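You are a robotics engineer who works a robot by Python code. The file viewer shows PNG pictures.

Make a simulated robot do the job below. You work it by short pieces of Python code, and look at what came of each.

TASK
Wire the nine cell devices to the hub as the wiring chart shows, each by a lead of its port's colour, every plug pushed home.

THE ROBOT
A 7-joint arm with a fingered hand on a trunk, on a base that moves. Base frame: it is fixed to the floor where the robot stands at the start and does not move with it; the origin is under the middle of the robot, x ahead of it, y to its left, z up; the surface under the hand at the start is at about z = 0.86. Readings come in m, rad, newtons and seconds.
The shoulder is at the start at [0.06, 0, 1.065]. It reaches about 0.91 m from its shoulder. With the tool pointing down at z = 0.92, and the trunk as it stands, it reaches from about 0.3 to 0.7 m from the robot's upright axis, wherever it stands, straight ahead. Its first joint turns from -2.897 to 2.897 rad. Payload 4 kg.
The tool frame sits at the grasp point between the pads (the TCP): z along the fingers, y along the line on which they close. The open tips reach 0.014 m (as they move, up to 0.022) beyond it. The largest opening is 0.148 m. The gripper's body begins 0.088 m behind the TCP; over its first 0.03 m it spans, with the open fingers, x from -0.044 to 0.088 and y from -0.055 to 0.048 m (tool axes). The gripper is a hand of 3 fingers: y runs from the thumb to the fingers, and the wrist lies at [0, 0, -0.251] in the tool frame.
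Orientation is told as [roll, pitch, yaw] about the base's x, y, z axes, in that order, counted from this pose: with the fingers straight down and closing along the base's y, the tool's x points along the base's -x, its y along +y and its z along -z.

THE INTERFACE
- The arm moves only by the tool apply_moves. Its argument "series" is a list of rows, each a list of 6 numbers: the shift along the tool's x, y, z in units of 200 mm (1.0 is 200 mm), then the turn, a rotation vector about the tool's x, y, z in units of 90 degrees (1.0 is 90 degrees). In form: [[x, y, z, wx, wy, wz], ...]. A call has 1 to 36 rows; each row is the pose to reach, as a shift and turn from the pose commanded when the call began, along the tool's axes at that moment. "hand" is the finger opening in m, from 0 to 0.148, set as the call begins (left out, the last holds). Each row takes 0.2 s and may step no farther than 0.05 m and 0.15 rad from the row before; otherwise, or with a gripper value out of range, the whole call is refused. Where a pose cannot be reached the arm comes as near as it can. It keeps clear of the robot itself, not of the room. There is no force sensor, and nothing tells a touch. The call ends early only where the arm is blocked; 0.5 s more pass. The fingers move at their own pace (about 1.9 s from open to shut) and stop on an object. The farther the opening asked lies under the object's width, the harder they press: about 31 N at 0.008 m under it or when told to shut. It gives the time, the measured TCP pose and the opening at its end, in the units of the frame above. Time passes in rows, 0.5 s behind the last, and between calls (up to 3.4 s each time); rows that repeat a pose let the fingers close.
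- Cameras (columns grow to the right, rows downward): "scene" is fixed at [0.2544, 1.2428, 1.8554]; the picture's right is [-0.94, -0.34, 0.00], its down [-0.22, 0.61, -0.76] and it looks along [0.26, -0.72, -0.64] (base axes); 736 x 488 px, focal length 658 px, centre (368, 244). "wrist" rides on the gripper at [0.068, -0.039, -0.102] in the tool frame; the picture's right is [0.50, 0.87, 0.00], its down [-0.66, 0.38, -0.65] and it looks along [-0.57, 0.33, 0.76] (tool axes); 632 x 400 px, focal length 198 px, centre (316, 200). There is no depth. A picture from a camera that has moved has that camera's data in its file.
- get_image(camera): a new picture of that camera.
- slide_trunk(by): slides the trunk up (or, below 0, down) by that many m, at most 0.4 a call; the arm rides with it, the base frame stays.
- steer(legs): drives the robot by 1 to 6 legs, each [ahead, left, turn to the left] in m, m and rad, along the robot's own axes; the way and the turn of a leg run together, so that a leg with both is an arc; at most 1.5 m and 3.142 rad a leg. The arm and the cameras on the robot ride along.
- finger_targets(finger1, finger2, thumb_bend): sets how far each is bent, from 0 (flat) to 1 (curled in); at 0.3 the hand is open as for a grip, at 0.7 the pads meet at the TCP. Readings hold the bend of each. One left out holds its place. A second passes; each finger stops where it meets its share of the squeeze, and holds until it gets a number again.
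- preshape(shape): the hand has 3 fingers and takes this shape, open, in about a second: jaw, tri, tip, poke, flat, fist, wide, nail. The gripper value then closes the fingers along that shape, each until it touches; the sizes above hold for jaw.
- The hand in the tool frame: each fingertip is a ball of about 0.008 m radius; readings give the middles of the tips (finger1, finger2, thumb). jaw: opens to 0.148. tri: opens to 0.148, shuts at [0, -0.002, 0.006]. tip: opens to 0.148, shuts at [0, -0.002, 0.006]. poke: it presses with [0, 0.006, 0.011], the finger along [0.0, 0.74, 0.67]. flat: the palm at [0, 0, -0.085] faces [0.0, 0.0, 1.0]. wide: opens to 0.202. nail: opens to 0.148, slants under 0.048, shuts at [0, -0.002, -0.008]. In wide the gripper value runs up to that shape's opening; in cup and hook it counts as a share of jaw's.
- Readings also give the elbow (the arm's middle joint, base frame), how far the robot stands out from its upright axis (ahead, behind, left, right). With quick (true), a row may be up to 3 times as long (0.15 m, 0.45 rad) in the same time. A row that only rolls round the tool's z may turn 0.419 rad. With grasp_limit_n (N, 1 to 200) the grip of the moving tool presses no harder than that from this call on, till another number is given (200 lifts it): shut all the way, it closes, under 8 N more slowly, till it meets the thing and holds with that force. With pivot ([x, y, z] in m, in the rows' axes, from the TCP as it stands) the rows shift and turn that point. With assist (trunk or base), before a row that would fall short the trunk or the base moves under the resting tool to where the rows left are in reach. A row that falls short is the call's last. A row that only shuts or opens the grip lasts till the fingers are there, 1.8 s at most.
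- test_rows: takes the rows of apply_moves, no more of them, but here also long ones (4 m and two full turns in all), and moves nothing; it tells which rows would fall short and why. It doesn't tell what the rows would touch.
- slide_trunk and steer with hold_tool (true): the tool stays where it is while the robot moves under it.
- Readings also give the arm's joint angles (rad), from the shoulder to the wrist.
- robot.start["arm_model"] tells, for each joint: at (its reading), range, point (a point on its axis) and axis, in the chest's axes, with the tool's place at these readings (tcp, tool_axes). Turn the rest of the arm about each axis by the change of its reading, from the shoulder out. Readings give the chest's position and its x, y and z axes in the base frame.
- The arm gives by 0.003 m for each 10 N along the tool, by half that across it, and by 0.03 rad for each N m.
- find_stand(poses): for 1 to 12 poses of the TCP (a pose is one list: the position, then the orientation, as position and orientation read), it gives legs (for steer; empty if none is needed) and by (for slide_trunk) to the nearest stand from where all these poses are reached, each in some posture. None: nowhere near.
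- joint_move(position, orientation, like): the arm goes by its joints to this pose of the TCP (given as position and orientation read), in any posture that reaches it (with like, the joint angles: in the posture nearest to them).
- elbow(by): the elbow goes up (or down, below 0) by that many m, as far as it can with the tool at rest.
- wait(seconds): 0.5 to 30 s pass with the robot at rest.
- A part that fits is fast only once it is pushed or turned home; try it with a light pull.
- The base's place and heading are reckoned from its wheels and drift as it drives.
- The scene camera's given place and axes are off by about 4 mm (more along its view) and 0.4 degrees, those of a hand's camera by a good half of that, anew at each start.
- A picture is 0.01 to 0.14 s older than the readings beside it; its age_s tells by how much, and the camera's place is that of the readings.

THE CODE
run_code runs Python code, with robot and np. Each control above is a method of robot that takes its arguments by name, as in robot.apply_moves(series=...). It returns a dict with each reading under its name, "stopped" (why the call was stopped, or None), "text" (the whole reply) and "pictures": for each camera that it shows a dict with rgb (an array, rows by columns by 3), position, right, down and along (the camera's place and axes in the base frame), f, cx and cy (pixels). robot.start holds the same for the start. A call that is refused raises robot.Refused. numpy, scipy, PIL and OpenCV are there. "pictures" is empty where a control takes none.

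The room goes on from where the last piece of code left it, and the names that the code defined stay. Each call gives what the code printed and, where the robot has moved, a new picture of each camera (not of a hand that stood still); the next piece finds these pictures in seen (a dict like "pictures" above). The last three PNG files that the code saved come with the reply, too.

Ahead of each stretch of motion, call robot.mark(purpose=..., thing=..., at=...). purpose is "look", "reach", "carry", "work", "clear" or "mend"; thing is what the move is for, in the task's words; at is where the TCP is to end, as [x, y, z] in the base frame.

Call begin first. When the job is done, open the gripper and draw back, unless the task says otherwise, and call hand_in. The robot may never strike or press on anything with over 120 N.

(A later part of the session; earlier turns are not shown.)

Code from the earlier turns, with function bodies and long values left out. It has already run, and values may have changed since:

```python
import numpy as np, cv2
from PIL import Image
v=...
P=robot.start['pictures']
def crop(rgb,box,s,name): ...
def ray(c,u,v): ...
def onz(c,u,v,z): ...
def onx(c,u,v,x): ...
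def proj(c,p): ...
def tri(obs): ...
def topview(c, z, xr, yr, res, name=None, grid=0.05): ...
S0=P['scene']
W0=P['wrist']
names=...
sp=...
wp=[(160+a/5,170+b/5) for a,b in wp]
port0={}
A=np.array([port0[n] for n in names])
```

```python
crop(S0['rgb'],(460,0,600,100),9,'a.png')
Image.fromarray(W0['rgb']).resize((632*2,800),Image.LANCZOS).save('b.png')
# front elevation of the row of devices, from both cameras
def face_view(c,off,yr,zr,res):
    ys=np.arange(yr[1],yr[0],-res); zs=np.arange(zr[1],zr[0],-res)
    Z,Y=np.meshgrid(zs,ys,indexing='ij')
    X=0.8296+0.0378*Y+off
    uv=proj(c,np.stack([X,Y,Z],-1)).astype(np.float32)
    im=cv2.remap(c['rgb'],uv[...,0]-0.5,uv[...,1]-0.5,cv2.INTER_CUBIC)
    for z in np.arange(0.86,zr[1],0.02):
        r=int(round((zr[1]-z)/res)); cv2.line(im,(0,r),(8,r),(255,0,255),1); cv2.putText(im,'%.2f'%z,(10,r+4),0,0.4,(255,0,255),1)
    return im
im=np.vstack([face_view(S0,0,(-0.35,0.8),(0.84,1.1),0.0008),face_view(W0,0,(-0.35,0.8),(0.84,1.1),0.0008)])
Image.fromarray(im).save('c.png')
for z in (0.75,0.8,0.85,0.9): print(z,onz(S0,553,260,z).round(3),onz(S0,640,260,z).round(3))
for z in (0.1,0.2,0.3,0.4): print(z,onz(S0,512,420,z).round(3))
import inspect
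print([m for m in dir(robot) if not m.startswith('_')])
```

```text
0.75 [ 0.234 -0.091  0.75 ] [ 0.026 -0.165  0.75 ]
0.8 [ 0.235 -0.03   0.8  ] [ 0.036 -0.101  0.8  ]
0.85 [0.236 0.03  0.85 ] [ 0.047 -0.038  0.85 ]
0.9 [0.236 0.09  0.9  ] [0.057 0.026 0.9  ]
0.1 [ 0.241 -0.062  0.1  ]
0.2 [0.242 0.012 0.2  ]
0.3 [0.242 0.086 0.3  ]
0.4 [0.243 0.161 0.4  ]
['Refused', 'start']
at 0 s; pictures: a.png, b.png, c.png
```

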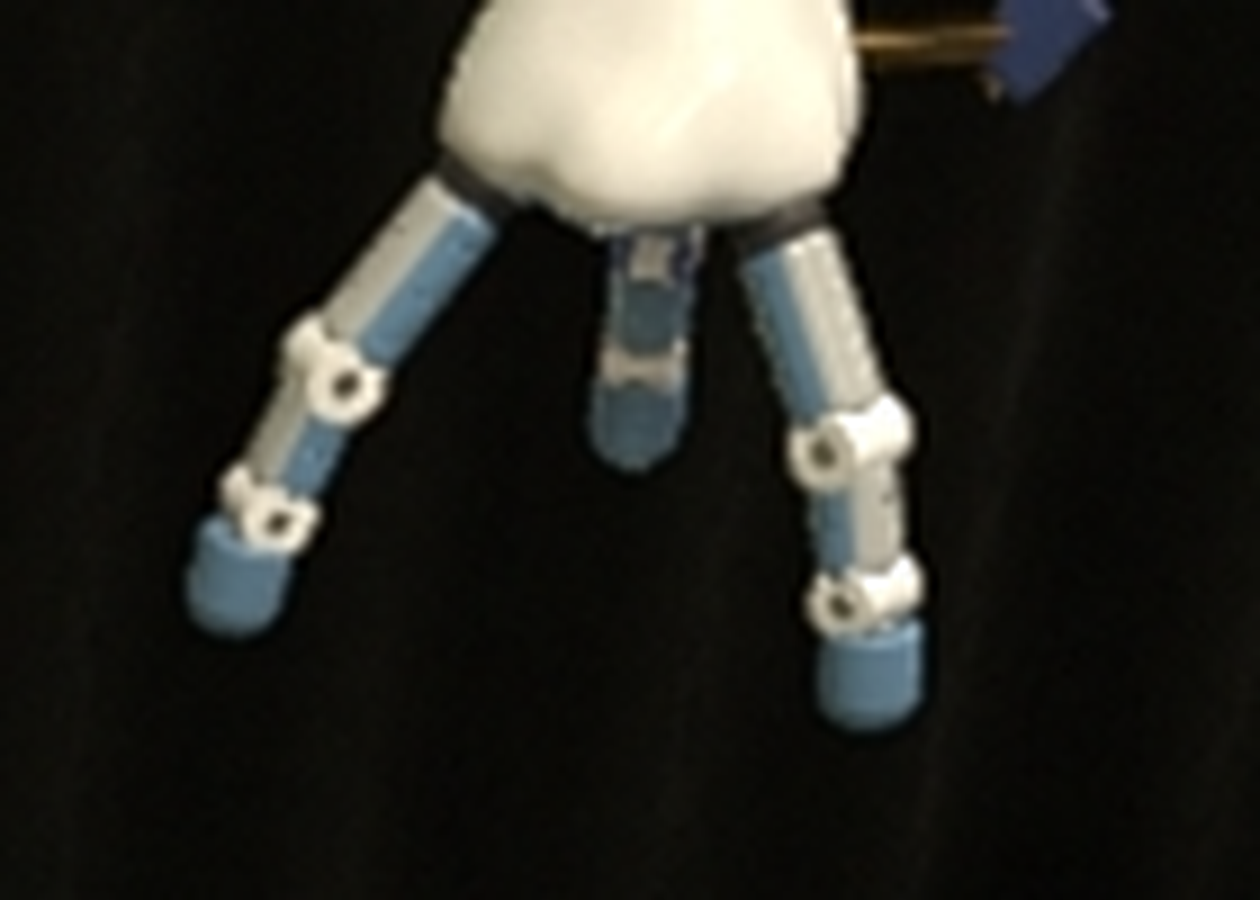

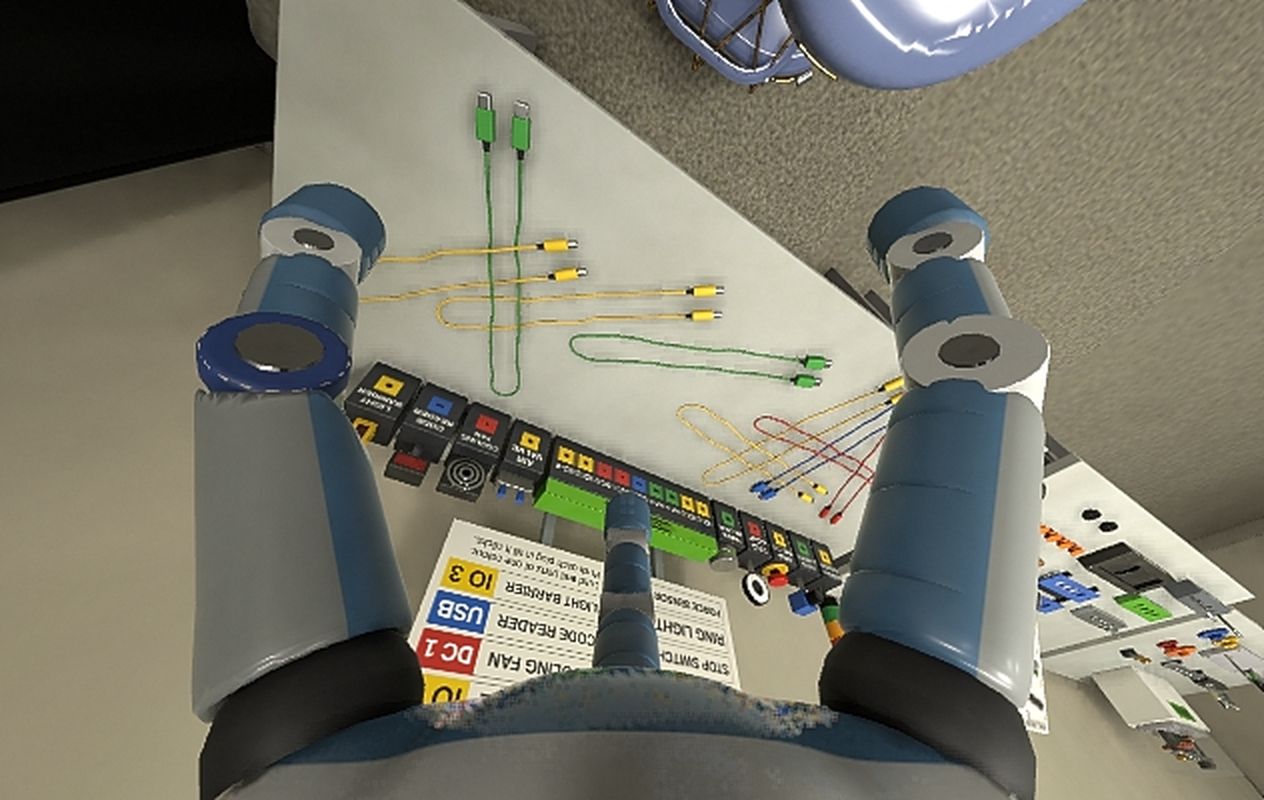

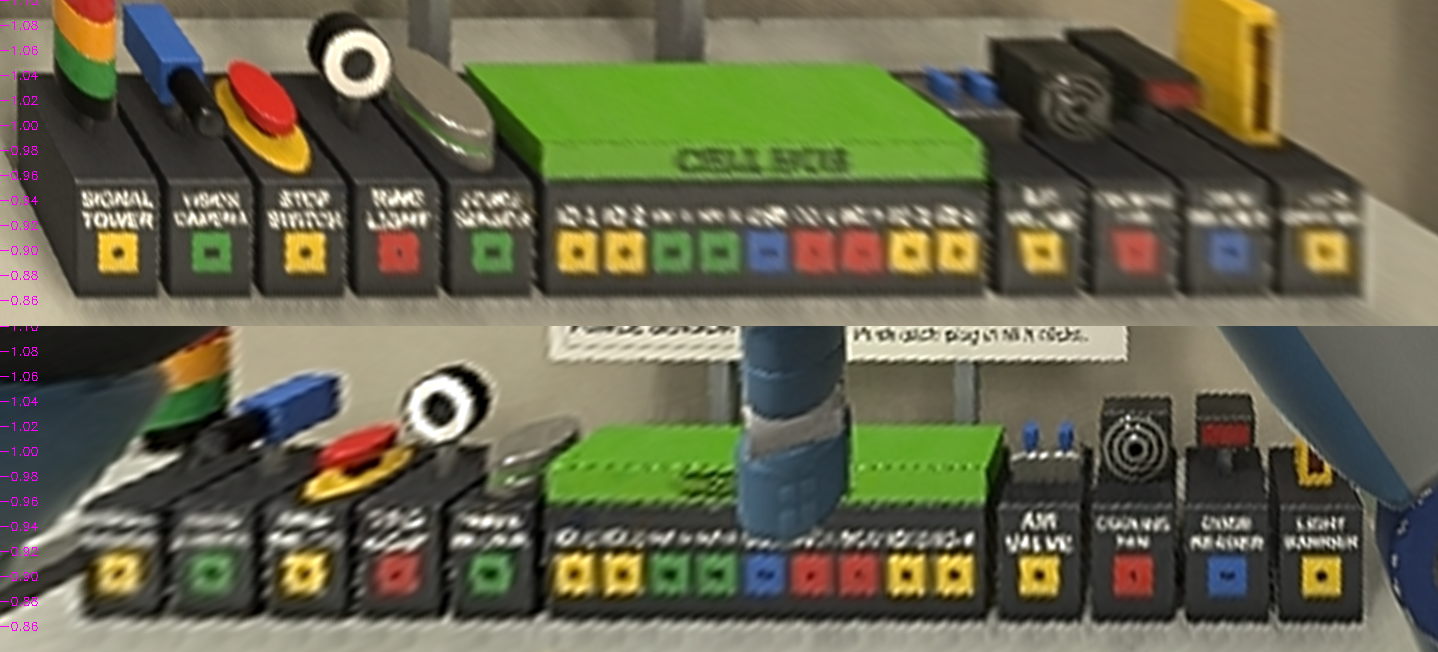

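```python
from scipy.spatial.transform import Rotation as Rot, Slerp
from scipy.optimize import least_squares
R0=np.diag([-1.,1,-1])
def rpy2R(o): return Rot.from_euler('xyz',o).as_matrix()@R0
def R2rpy(R): return Rot.from_matrix(R@R0).as_euler('xyz')
AM=robot.start['arm_model']; QA=np.array(AM['at']); QR=np.array(AM['range']); JP=np.array(AM['point']); JA=np.array(AM['axis']); JA/=np.linalg.norm(JA,axis=1)[:,None]
def fk(q,chest=(0,0,1.0646),head=0.):
    R=np.eye(3);t=np.zeros(3);pts=[]
    for i in range(7):
        pts.append(R@JP[i]+t)
        Ri=Rot.from_rotvec(JA[i]*(q[i]-QA[i])).as_matrix()
        t=t+R@(JP[i]-Ri@JP[i]);R=R@Ri
    H=Rot.from_euler('z',head).as_matrix();c=np.array(chest)
    return H@(R@np.array(AM['tcp'])+t)+c,H@R@np.array(AM['tool_axes']).T,np.array(pts)@H.T+c
def ik(p,R,q0,chest=(0,0,1.0646),head=0.,w=0.002,margin=0.08):
    def f(q):
        pp,RR,_=fk(q,chest,head)
        return np.r_[pp-p,0.3*Rot.from_matrix(RR@R.T).as_rotvec(),w*(q-q0)]
    s=least_squares(f,np.clip(q0,QR[:,0]+margin+1e-3,QR[:,1]-margin-1e-3),bounds=(QR[:,0]+margin,QR[:,1]-margin))
    return s.x,np.linalg.norm(s.fun[:6])
def gripR(yaw,al):
    f=np.array([np.cos(yaw),np.sin(yaw),0]);u=np.array([0,0,1.])
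    z=f*np.sin(al)-u*np.cos(al); y=-(f*np.cos(al)+u*np.sin(al))
    return np.stack([np.cross(y,z),y,z],1)
ROW=-0.0378
plugs={'Y1':(0.72,0.53,1.5),'Y2':(0.455,0.445,2.9),'Y3':(0.49,0.08,2.1),'Y4':(0.53,-0.11,2.2),'G1':(0.5,0.29,1.9),'G2':(0.43,-0.22,3.35),'R1':(0.76,0.63,0.3),'R2':(0.635,0.66,1.5),'B':(0.76,0.44,0.15)}
al=np.radians(48)
for ch in [(0,0,1.0646),(0.07,0.15,1.12),(0.07,0.35,1.12)]:
    print(ch)
    for n,(x,y,yw) in plugs.items():
        q,e=ik(np.array([x,y,0.88]),gripR(yw,al),np.array([0,0.6,0,1.3,0.8,1.2,1.0]),ch); print('  ',n,q.round(2),round(e,4))
    for n in ['tower','vision','ring','IO1','USB','IO4','fan','barrier']:
        q,e=ik(port0[n]-[0.03,0,0],gripR(ROW,al),np.array([0,0.6,0,1.3,1.3,0.3,1.7]),ch); print('  ',n,q.round(2),round(e,4))
```

```text
(0, 0, 1.0646)
   Y1 [-0.5   1.5   0.    0.22  0.81  0.94  1.85] 0.0554
   Y2 [-0.6   1.48 -0.01  0.22  0.66  1.93  0.94] 0.0302
   Y3 [0.16 0.86 0.02 1.51 0.61 1.41 0.58] 0.0
   Y4 [ 0.39  1.2  -0.08  0.81  0.46  1.89  0.46] 0.0001
   G1 [-0.13  0.83  0.13  1.59  0.89  1.05  0.87] 0.0
   G2 [ 0.23  1.   -0.16  1.23 -0.28  1.65 -0.48] 0.0
   R1 [-0.75  1.54  0.65  0.22  1.83 -0.64  0.91] 0.0977
   R2 [-0.72  1.5  -0.04  0.22  0.79  0.8   2.03] 0.0591
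   B [-0.55  1.42  0.61  0.44  1.82 -0.77  1.02] 0.0003
   tower [-0.82  1.51  0.25  0.22  2.04 -0.65  1.26] 0.2144
   vision [-0.77  1.5   0.27  0.22  2.05 -0.7   1.2 ] 0.1649
   ring [-0.64  1.49  0.45  0.22  1.96 -0.79  1.08] 0.074
   IO1 [-0.46  1.42  0.53  0.35  1.94 -0.84  0.99] 0.0005
   USB [-0.19  1.02  0.28  1.15  1.82 -0.45  1.36] 0.0001
   IO4 [-0.32  0.93 -0.39  1.38  1.29  0.13  2.15] 0.0001
   fan [ 0.11  0.91 -0.11  1.36  1.35  0.17  1.77] 0.0
   barrier [ 0.33  1.03 -0.2   1.12  1.22  0.44  1.82] 0.0
(0.07, 0.15, 1.12)
   Y1 [-0.28  1.2   0.08  1.01  0.99  0.86  1.29] 0.0
   Y2 [-0.37  1.07  0.15  1.3   0.39  1.46  0.55] 0.0
   Y3 [ 0.42  0.94 -0.07  1.59  0.47  1.4   0.29] 0.0
   Y4 [0.75 1.38 0.24 0.63 0.02 1.93 0.34] 0.0074
   G1 [0.14 0.8  0.07 1.92 0.85 1.02 0.47] 0.0
   G2 [ 0.44  1.14 -0.29  1.18 -0.34  1.45 -0.71] 0.0
   R1 [-0.62  1.26  0.31  0.91  1.74 -0.51  1.43] 0.0001
   R2 [-0.51  1.14  0.14  1.15  1.08  0.61  1.33] 0.0
   B [-0.4   0.96  0.19  1.55  1.09 -0.42  2.22] 0.0001
   tower [-0.77  1.56  0.4   0.22  1.91 -0.8   1.25] 0.0814
   vision [-0.71  1.56  0.46  0.22  1.88 -0.85  1.19] 0.0353
   ring [-0.49  1.15  0.22  1.05  1.77 -0.6   1.61] 0.0001
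   IO1 [-0.35  0.94  0.04  1.49  1.33 -0.34  2.09] 0.0
   USB [ 0.18  0.9   0.38  1.68  0.8  -0.38  2.22] 0.0001
   IO4 [-0.14  0.94 -0.5   1.66  2.24  0.46  1.07] 0.0001
   fan [ 0.38  0.97 -0.15  1.44  1.78  0.41  1.14] 0.0001
   barrier [ 0.63  1.2  -0.16  0.94  1.24  0.61  1.62] 0.0
(0.07, 0.35, 1.12)
   Y1 [0.04 1.1  0.05 1.23 0.97 1.04 1.01] 0.0
   Y2 [-0.04  0.94  0.09  1.59  0.2   1.42  0.25] 0.0
   Y3 [ 0.69  1.27 -0.17  0.86  0.34  1.85  0.18] 0.0001
   Y4 [0.89 1.45 0.06 0.36 0.   1.93 0.09] 0.1142
   G1 [ 0.45  0.9  -0.07  1.67  0.59  1.32  0.35] 0.0
   G2 [ 0.76  1.58 -0.64  0.22 -0.09  1.68 -1.11] 0.0445
   R1 [-0.16  0.98  0.43  1.61  0.84 -0.42  2.15] 0.0001
   R2 [-0.14  0.94  0.16  1.6   1.18  0.73  0.88] 0.0
   B [-0.64  0.96 -0.65  1.85  2.54  0.52  0.99] 0.0001
   tower [-0.5   1.24  0.28  0.88  1.81 -0.67  1.5 ] 0.0001
   vision [-0.44  1.08  0.14  1.2   1.7  -0.49  1.72] 0.0
   ring [-0.16  0.92  0.16  1.54  1.1  -0.34  2.17] 0.0001
   IO1 [ 0.33  0.92  0.45  1.67  0.74 -0.34  2.15] 0.0001
   USB [ 0.04  0.94 -0.38  1.58  2.1   0.44  1.08] 0.0001
   IO4 [ 0.53  1.04 -0.06  1.27  1.45  0.42  1.37] 0.0
   fan [ 0.7   1.44 -0.26  0.44  1.09  0.79  1.91] 0.0002
   barrier [ 0.86  1.56 -0.23  0.22  1.05  0.78  1.91] 0.0848
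at 0 s; pictures: none, as the robot has not moved
```

```python
import pickle
LOG=[]
class St: pass
st=St(); st.last=robot.start; st.p=np.array([0.3858,-0.0888,1.2616]); st.R=rpy2R([0,0,0])
def meas(r=None):
    r=r or st.last
    return np.array(r['position']),rpy2R(r['orientation'])
def torows(poses,p0=None,Rr=None):
    p0=st.p if p0 is None else p0; Rr=st.R if Rr is None else Rr
    return [list(map(float,np.r_[Rr.T@(p-p0)/0.2,Rot.from_matrix(Rr.T@R).as_rotvec()/(np.pi/2)])) for p,R in poses]
def resample(dense,dl=0.04,da=0.135,ease=True,nmin=1,endslow=0.35):
    # dense: list of poses from the start on; rows with a gentle start and end
    ds=[0]
    for (p,R),(p2,R2) in zip(dense[:-1],dense[1:]):
        ds.append(max(np.linalg.norm(p2-p)/dl,Rot.from_matrix(R.T@R2).magnitude()/da,1e-6))
    s=np.cumsum(ds);T=s[-1]
    n=max(nmin,int(np.ceil(T)))
    w=np.ones(n)
    if ease and T>1.5:
        w=np.r_[0.55,np.ones(max(0,int(np.ceil(T-0.55-0.7-endslow)))),0.7,endslow]
    si=np.cumsum(w)/w.sum()*T
    Ps=np.array([d[0] for d in dense]);sl=Slerp(s,Rot.from_matrix([d[1] for d in dense]))
    si=np.minimum(si,T)
    return [(np.array([np.interp(x,s,Ps[:,k]) for k in range(3)]),sl(x).as_matrix()) for x in si]
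def line(p0,Ra,p1,Rb,n=20):
    sl=Slerp([0,1],Rot.from_matrix([Ra,Rb]))
    return [(p0+(p1-p0)*t,sl(t).as_matrix()) for t in np.linspace(0,1,n+1)]
def show(r):
    print({k:r.get(k) for k in ['t','stopped','position','orientation','width','bend','fingertips','joint angles','chest position','robot x, y, heading']})
def run(poses,**kw):
    for i in range(0,len(poses),36):
        ch=poses[i:i+36]
        r=robot.apply_moves(series=torows(ch),**kw); st.last=r; LOG.append(r)
        st.p,st.R=ch[-1]
        pm,Rm=meas(r)
        err=pm-st.p; ea=Rot.from_matrix(Rm@st.R.T).as_rotvec()
        print('t %.1f'%r['t'],'rows',len(ch),'err mm',(err*1e3).round(1),'rad',ea.round(3),'q',r['joint angles'],'STOP '+str(r['stopped']) if r['stopped'] else '')
        if r['stopped'] or np.linalg.norm(err)>0.012:
            print(r['text']); st.p,st.R=pm,Rm; return r
    return r
def test(poses):
    r=robot.test_rows(series=torows(poses[:36])); print(r['text']); return r
# first reach: hover behind and above the first yellow plug
al=np.radians(45); yw=2.08; f=np.array([np.cos(yw),np.sin(yw),0])
ph=np.array([0.506,0.083,0.872])-0.045*f+[0,0,0.075]; Rh=gripR(yw,al)
q1,e=ik(ph,Rh,np.array([0,0.6,0,1.3,0.6,1.2,0.6]));print(q1,e)
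q0=np.array(robot.start['joint angles'])
dense=[]
for t in np.linspace(0,1,61):
    _,R,_=fk(q0+(q1-q0)*t); dense.append((st.p+(ph-st.p)*t,R))
dense[0]=(st.p,st.R);dense[-1]=(ph,Rh)
path=resample(dense);print(len(path)); test(path)
```

```text
[ 0.17442938  0.82729076 -0.03864154  1.30649886  0.58994153  1.59168982
  0.68404897] 1.1870950637846182e-05
22
every row is in reach
fingertips at the last pose, as now bent (base frame): [[0.602, 0.057, 0.914], [0.478, -0.012, 0.914], [0.498, 0.098, 1.001]]
at 0 s; pictures: scene, wrist
```

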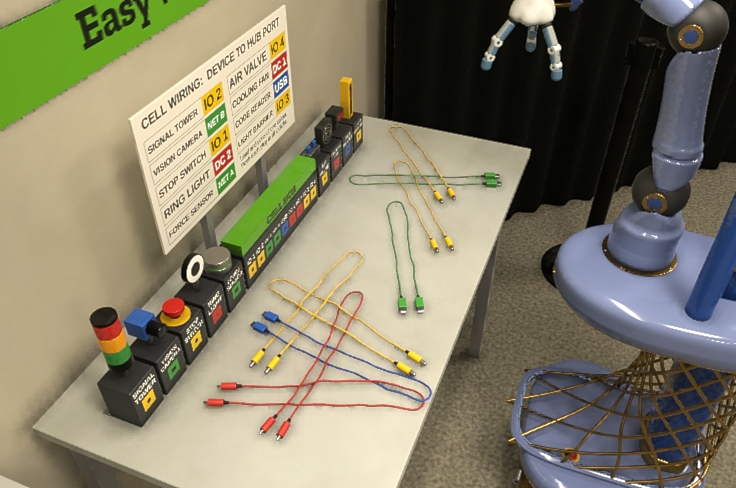

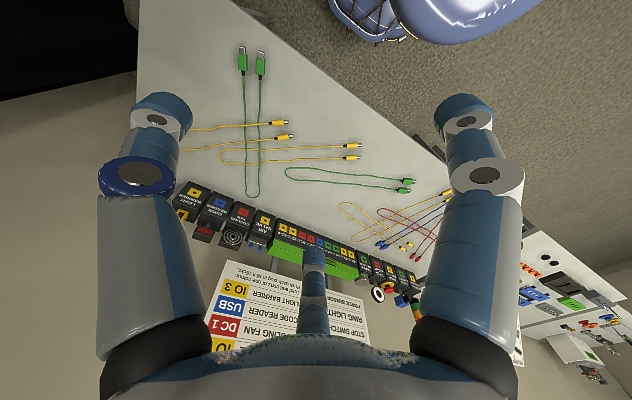

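```python
robot.mark(purpose='reach',thing='yellow lead, first plug',at=[0.506,0.083,0.88])
r=run(path,hand=0.029); show(r)
S1,W1=r['pictures']['scene'],r['pictures']['wrist']
print({k:v for k,v in W1.items() if k!='rgb'})
print(W1['position']-st.R@np.array([0.068,-0.039,-0.102]),st.p)
u,v=proj(S1,st.p-st.R[:,2]*0.04).astype(int); crop(S1['rgb'],(u-60,v-60,u+60,v+60),9,'a.png')
Image.fromarray(W1['rgb']).resize((632*2,800),Image.LANCZOS).save('b.png')
```

```text
t 4.9 rows 22 err mm [-1.2 -0.3 -0.9] rad [ 0.004 -0.001 -0.001] q [0.065, 0.836, -0.227, 1.312, 0.698, 1.642, 0.609] 
{'t': 4.9, 'stopped': None, 'position': [0.5267, 0.0434, 0.9461], 'orientation': [-0.788, 0.003, -2.633], 'width': 0.0277, 'bend': [0.62, 0.62, 0.62], 'fingertips': [[0.0192, 0.0117, 0.0064], [-0.0193, 0.011, 0.0054], [0.0001, -0.0211, 0.0056]], 'joint angles': [0.065, 0.836, -0.227, 1.312, 0.698, 1.642, 0.609], 'chest position': [-0.0004, 0.0009, 1.0646], 'robot x, y, heading': [0.003, 0.0004, -0.002]}
Traceback (most recent call last):
  File "code7", line 4, in <module>
    S1,W1=r['pictures']['scene'],r['pictures']['wrist']
          ~~~~~~~~~~~~~^^^^^^^^^
KeyError: 'scene'
at 5 s; pictures: scene, wrist
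```

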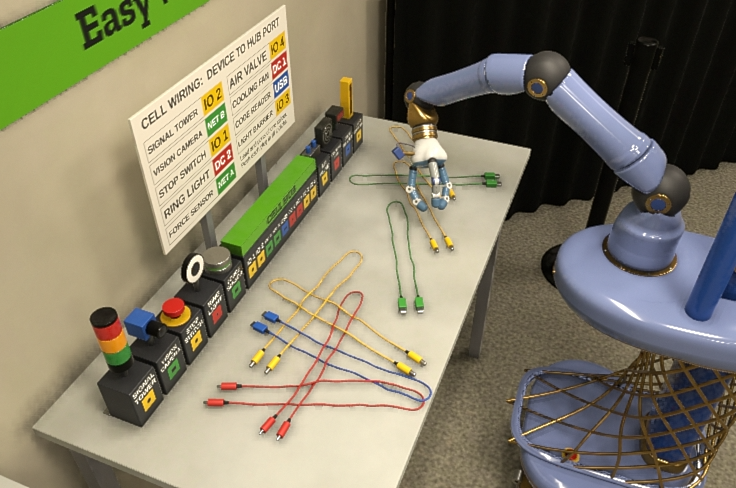

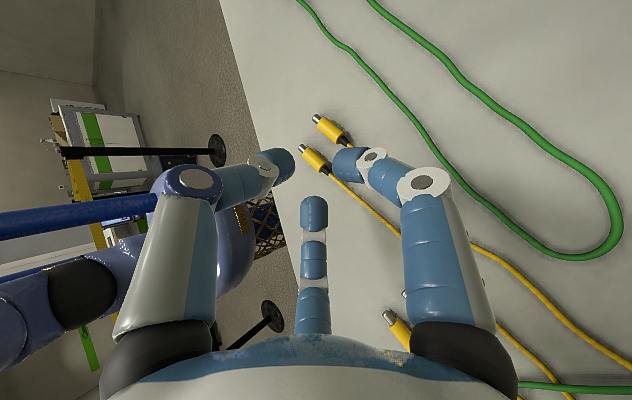

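```python
S1,W1=seen['scene'],seen['wrist']
print({k:v for k,v in W1.items() if k!='rgb'})
print(W1['position']-st.R@np.array([0.068,-0.039,-0.102]),st.p)
g=robot.get_image(camera='wrist'); print(g.keys(), g['text'])
u,v=proj(S1,st.p-st.R[:,2]*0.04).astype(int); crop(S1['rgb'],(u-60,v-60,u+60,v+60),9,'a.png')
crop(W1['rgb'],(160,90,480,300),4,'b.png')
```

```text
{'position': array([0.606 , 0.0363, 1.0467]), 'right': array([ 0.7339, -0.2905, -0.6141]), 'down': array([-0.2189, -0.9569,  0.1911]), 'along': array([-0.643 , -0.0059, -0.7658]), 'f': 198.0, 'cx': 316.0, 'cy': 200.0, 'age_s': 0.031}
[0.52491074 0.04204731 0.94699794] [0.52793669 0.04370902 0.947     ]
dict_keys(['stopped', 'text', 'taken', 'pictures']) taken
at 5 s; pictures: a.png, b.png
```

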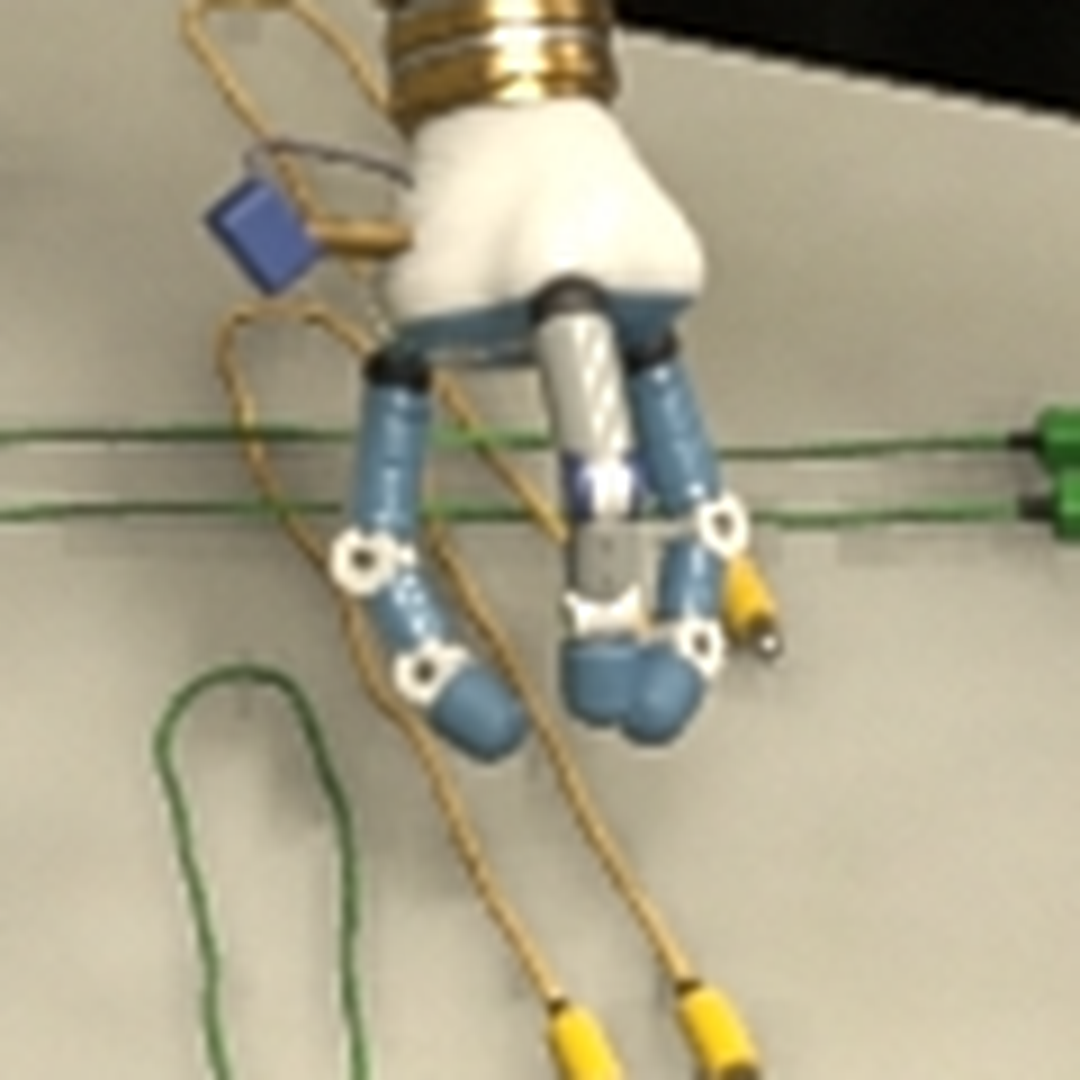

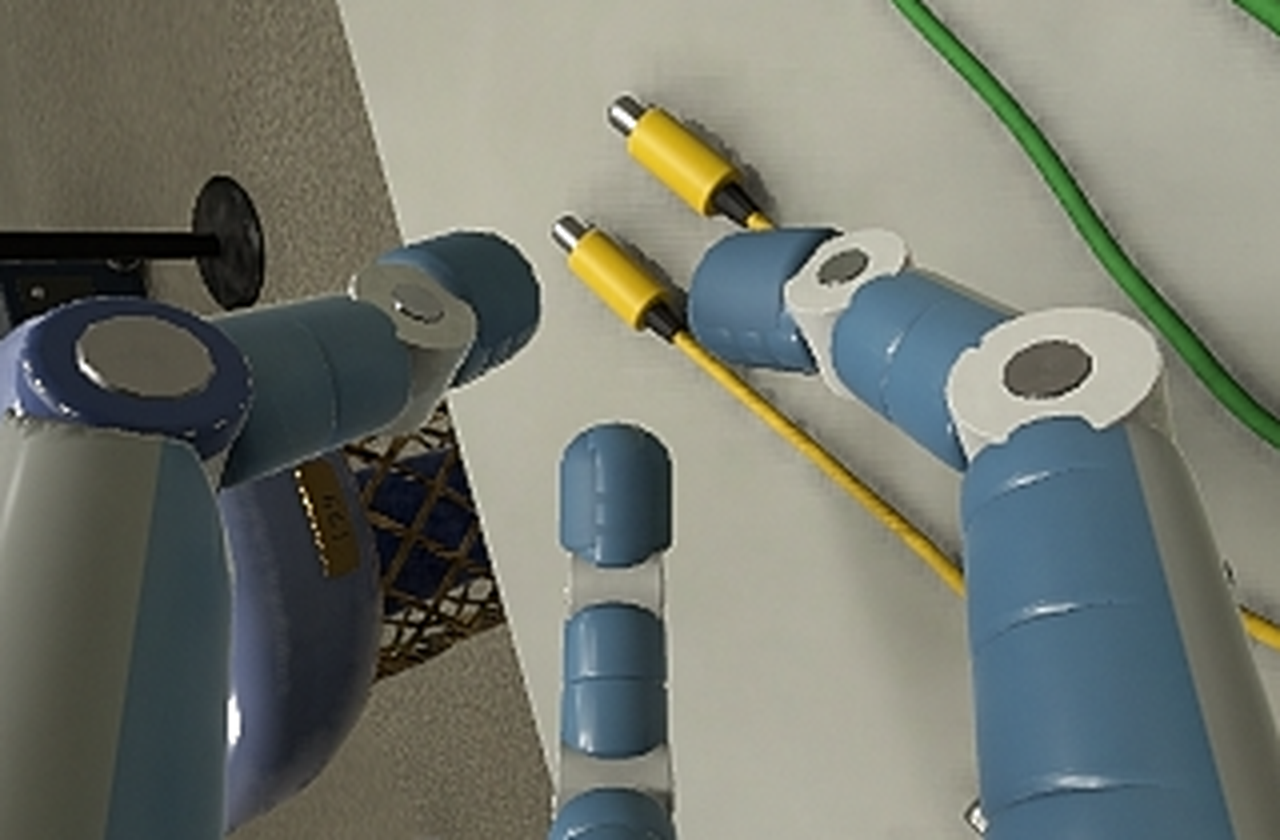

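```python
c30=np.sqrt(3)/2
# wrist camera in the tool frame
Rc=np.array([W0['right'],W0['down'],W0['along']])@R0
CT={'position':np.array([0.068,-0.039,-0.102]),'right':Rc[0],'down':Rc[1],'along':Rc[2],'f':198.,'cx':316.,'cy':200.}
print(Rc)
def onplane(c,u,v,n,d):
    o,dd=ray(c,u,v); return o+dd*(d-o@n)/(dd@n)
e1=np.array([c30,.5,0]);n1=np.array([.5,-c30,0]);et=np.array([0,-1.,0]);nt=np.array([1.,0,0])
for nm,uv,off in [('f1 PIP open',(484.5,175.5),.0105),('f1 DIP open',(466,121),.0095),('f1 PIP',(422,182.25),.0105),('f1 DIP',(370.75,156.75),.0095)]:
    p=onplane(CT,*uv,n1,off);print(nm,round(p@e1,4),round(p[2],4))
for nm,uv,off in [('t PIP open',(139.5,175),.0105),('t DIP open',(157,119.5),.0095),('t PIP',(196.5,179.25),.0105),('t DIP',(264.5,165.75),.0095)]:
    p=onplane(CT,*uv,nt,off);print(nm,round(p@et,4),round(p[2],4))
for t in st.last['fingertips']: print(proj(CT,t), 198*0.008/((np.array(t)-CT['position'])@CT['along']))
def toolpose_from_cam(W):
    Rw=np.array([W['right'],W['down'],W['along']])
    R=Rw.T@Rc
    U,_,Vt=np.linalg.svd(R);R=U@Vt
    return W['position']-R@CT['position'],R
pc,Rcc=toolpose_from_cam(W1); print(pc,R2rpy(Rcc),R2rpy(st.R))
pf,Rf,_=fk(np.array(st.last['joint angles']));print(pf,R2rpy(Rf))
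crop(W1['rgb'],(285,105,365,185),14,'a.png')
crop(W0['rgb'],(335,135,375,165),24,'b.png')
crop(S1['rgb'],(420,228,465,262),24,'c.png')
```

```text
[[ 5.000e-01  8.660e-01  2.000e-04]
 [-6.547e-01  3.780e-01 -6.546e-01]
 [-5.670e-01  3.272e-01  7.560e-01]]
f1 PIP open 0.0681 -0.0494
f1 DIP open 0.0802 -0.0154
f1 PIP 0.0519 -0.0418
f1 DIP 0.0388 -0.0088
t PIP open 0.0694 -0.0502
t DIP open 0.0825 -0.0169
t PIP 0.0559 -0.0428
t DIP 0.0353 -0.0149
[346.63584225 168.86715373] 12.550606517567997
[315.55766466 207.74379025] 10.771589931555523
[286.97446162 169.73394697] 12.60125353833494
[0.52490915 0.04279217 0.94704497] [-7.89614233e-01  2.08672015e-03 -2.63580299e+00] [-0.78539816  0.         -2.63238898]
[0.52720748 0.04265146 0.94697975] [-0.78669144  0.00317595 -2.63349746]
at 5 s; pictures: a.png, b.png, c.png
```

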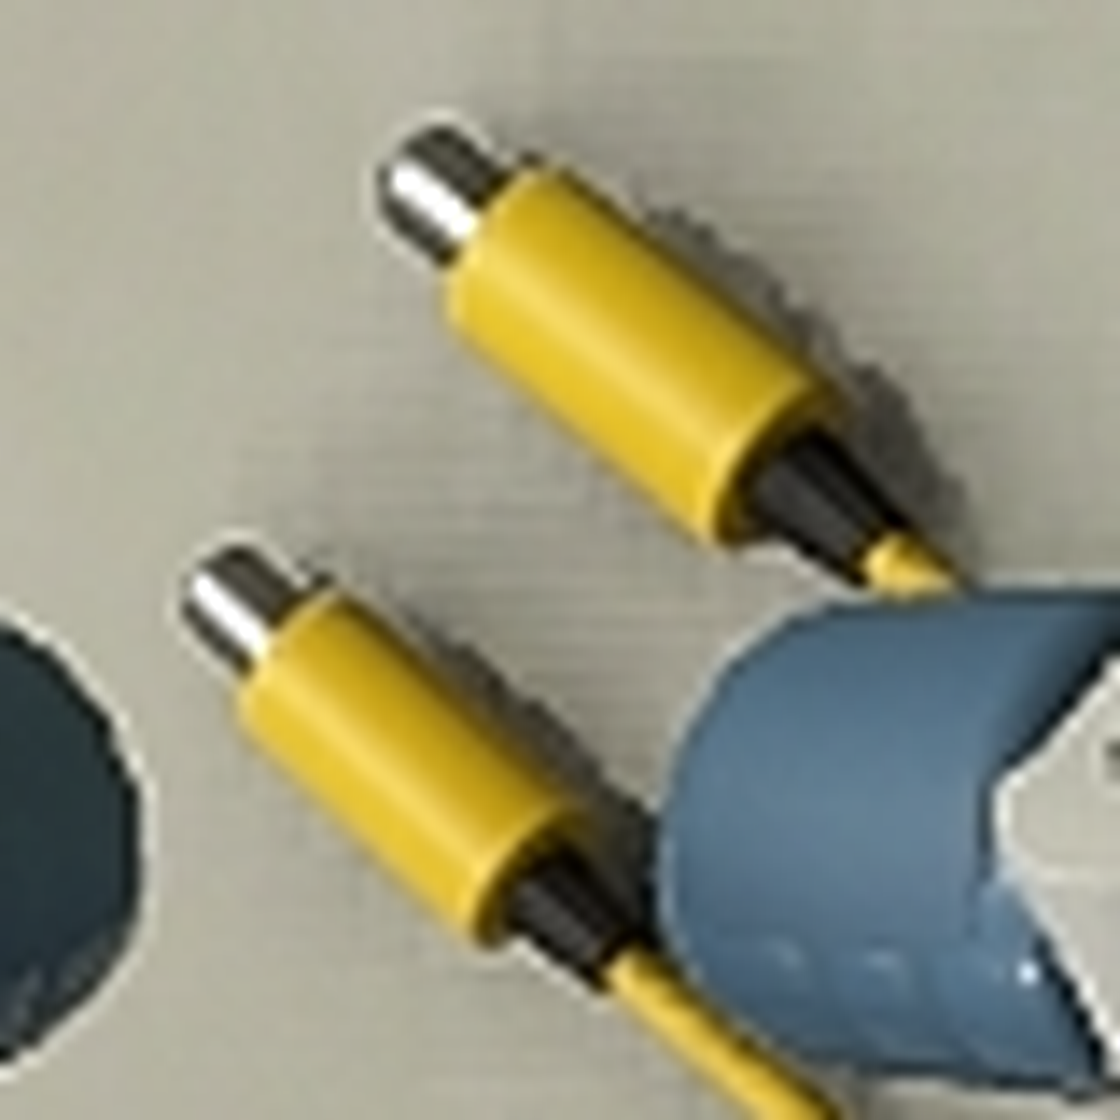

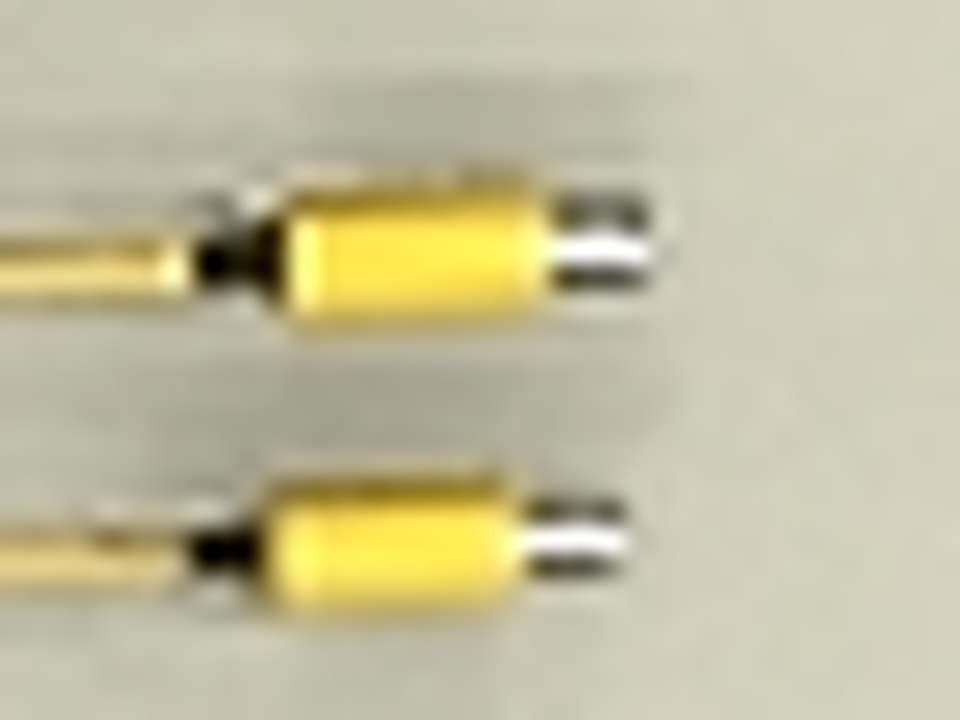

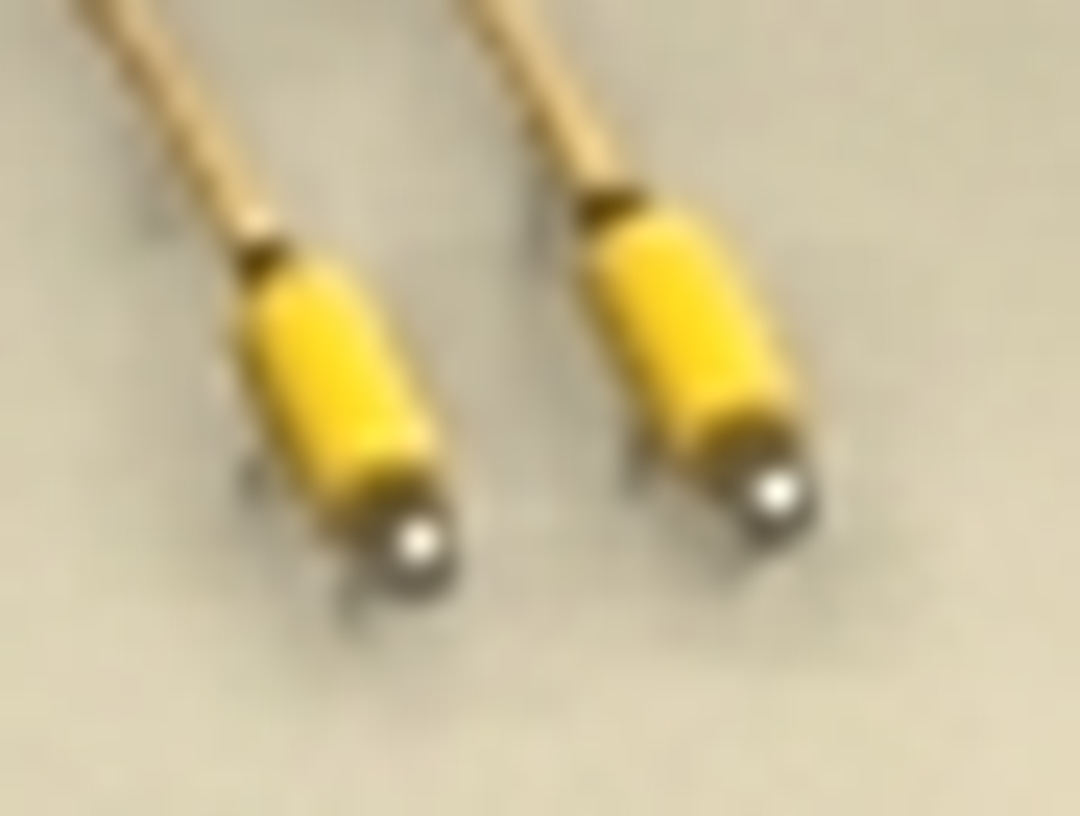

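```python
r=robot.finger_targets(thumb_bend=1.0); st.last=r; show(r); print(r['text'])
def pic(cam='wrist'):
    return robot.get_image(camera=cam)['pictures'][cam]
S2,W2=pic('scene'),pic('wrist')
print(toolpose_from_cam(W2)[0])
u,v=proj(S2,st.p-st.R[:,2]*0.04).astype(int); crop(S2['rgb'],(u-60,v-60,u+60,v+60),9,'a.png')
crop(W2['rgb'],(160,90,480,350),4,'b.png')
```

```text
{'t': 5.9, 'stopped': None, 'position': [0.5268, 0.0432, 0.9462], 'orientation': [-0.789, 0.004, -2.631], 'width': 0.0338, 'bend': [0.62, 0.62, 1.0], 'fingertips': [[0.0192, 0.0117, 0.0064], [-0.0193, 0.011, 0.0054], [0.0, 0.0278, -0.0356]], 'joint angles': [0.065, 0.836, -0.227, 1.314, 0.698, 1.641, 0.607], 'chest position': [-0.0003, 0.0008, 1.0646], 'robot x, y, heading': [0.003, 0.0004, -0.002]}
t: 5.9
position: [0.5268, 0.0432, 0.9462]
orientation: [-0.789, 0.004, -2.631]
width: 0.0338
shape: fingers
bend: [0.62, 0.62, 1.0]
fingertips: [[0.0192, 0.0117, 0.0064], [-0.0193, 0.011, 0.0054], [0.0, 0.0278, -0.0356]]
joint angles: [0.065, 0.836, -0.227, 1.314, 0.698, 1.641, 0.607]
elbow: [0.3344, -0.0262, 1.2641]
trunk travel left (down, up): [-0.5, 0.09]
robot x, y, heading: [0.003, 0.0004, -0.002]
stands out: [0.675, 0.285, 0.33, 0.261]
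chest position: [-0.0003, 0.0008, 1.0646]
chest axes: [[1.0, 0.0, -0.0001], [0.0, 1.0, 0.0], [0.0001, 0.0, 1.0]]
[0.52497867 0.04264033 0.9471039 ]
at 6 s; pictures: scene, wrist, a.png, b.png
```

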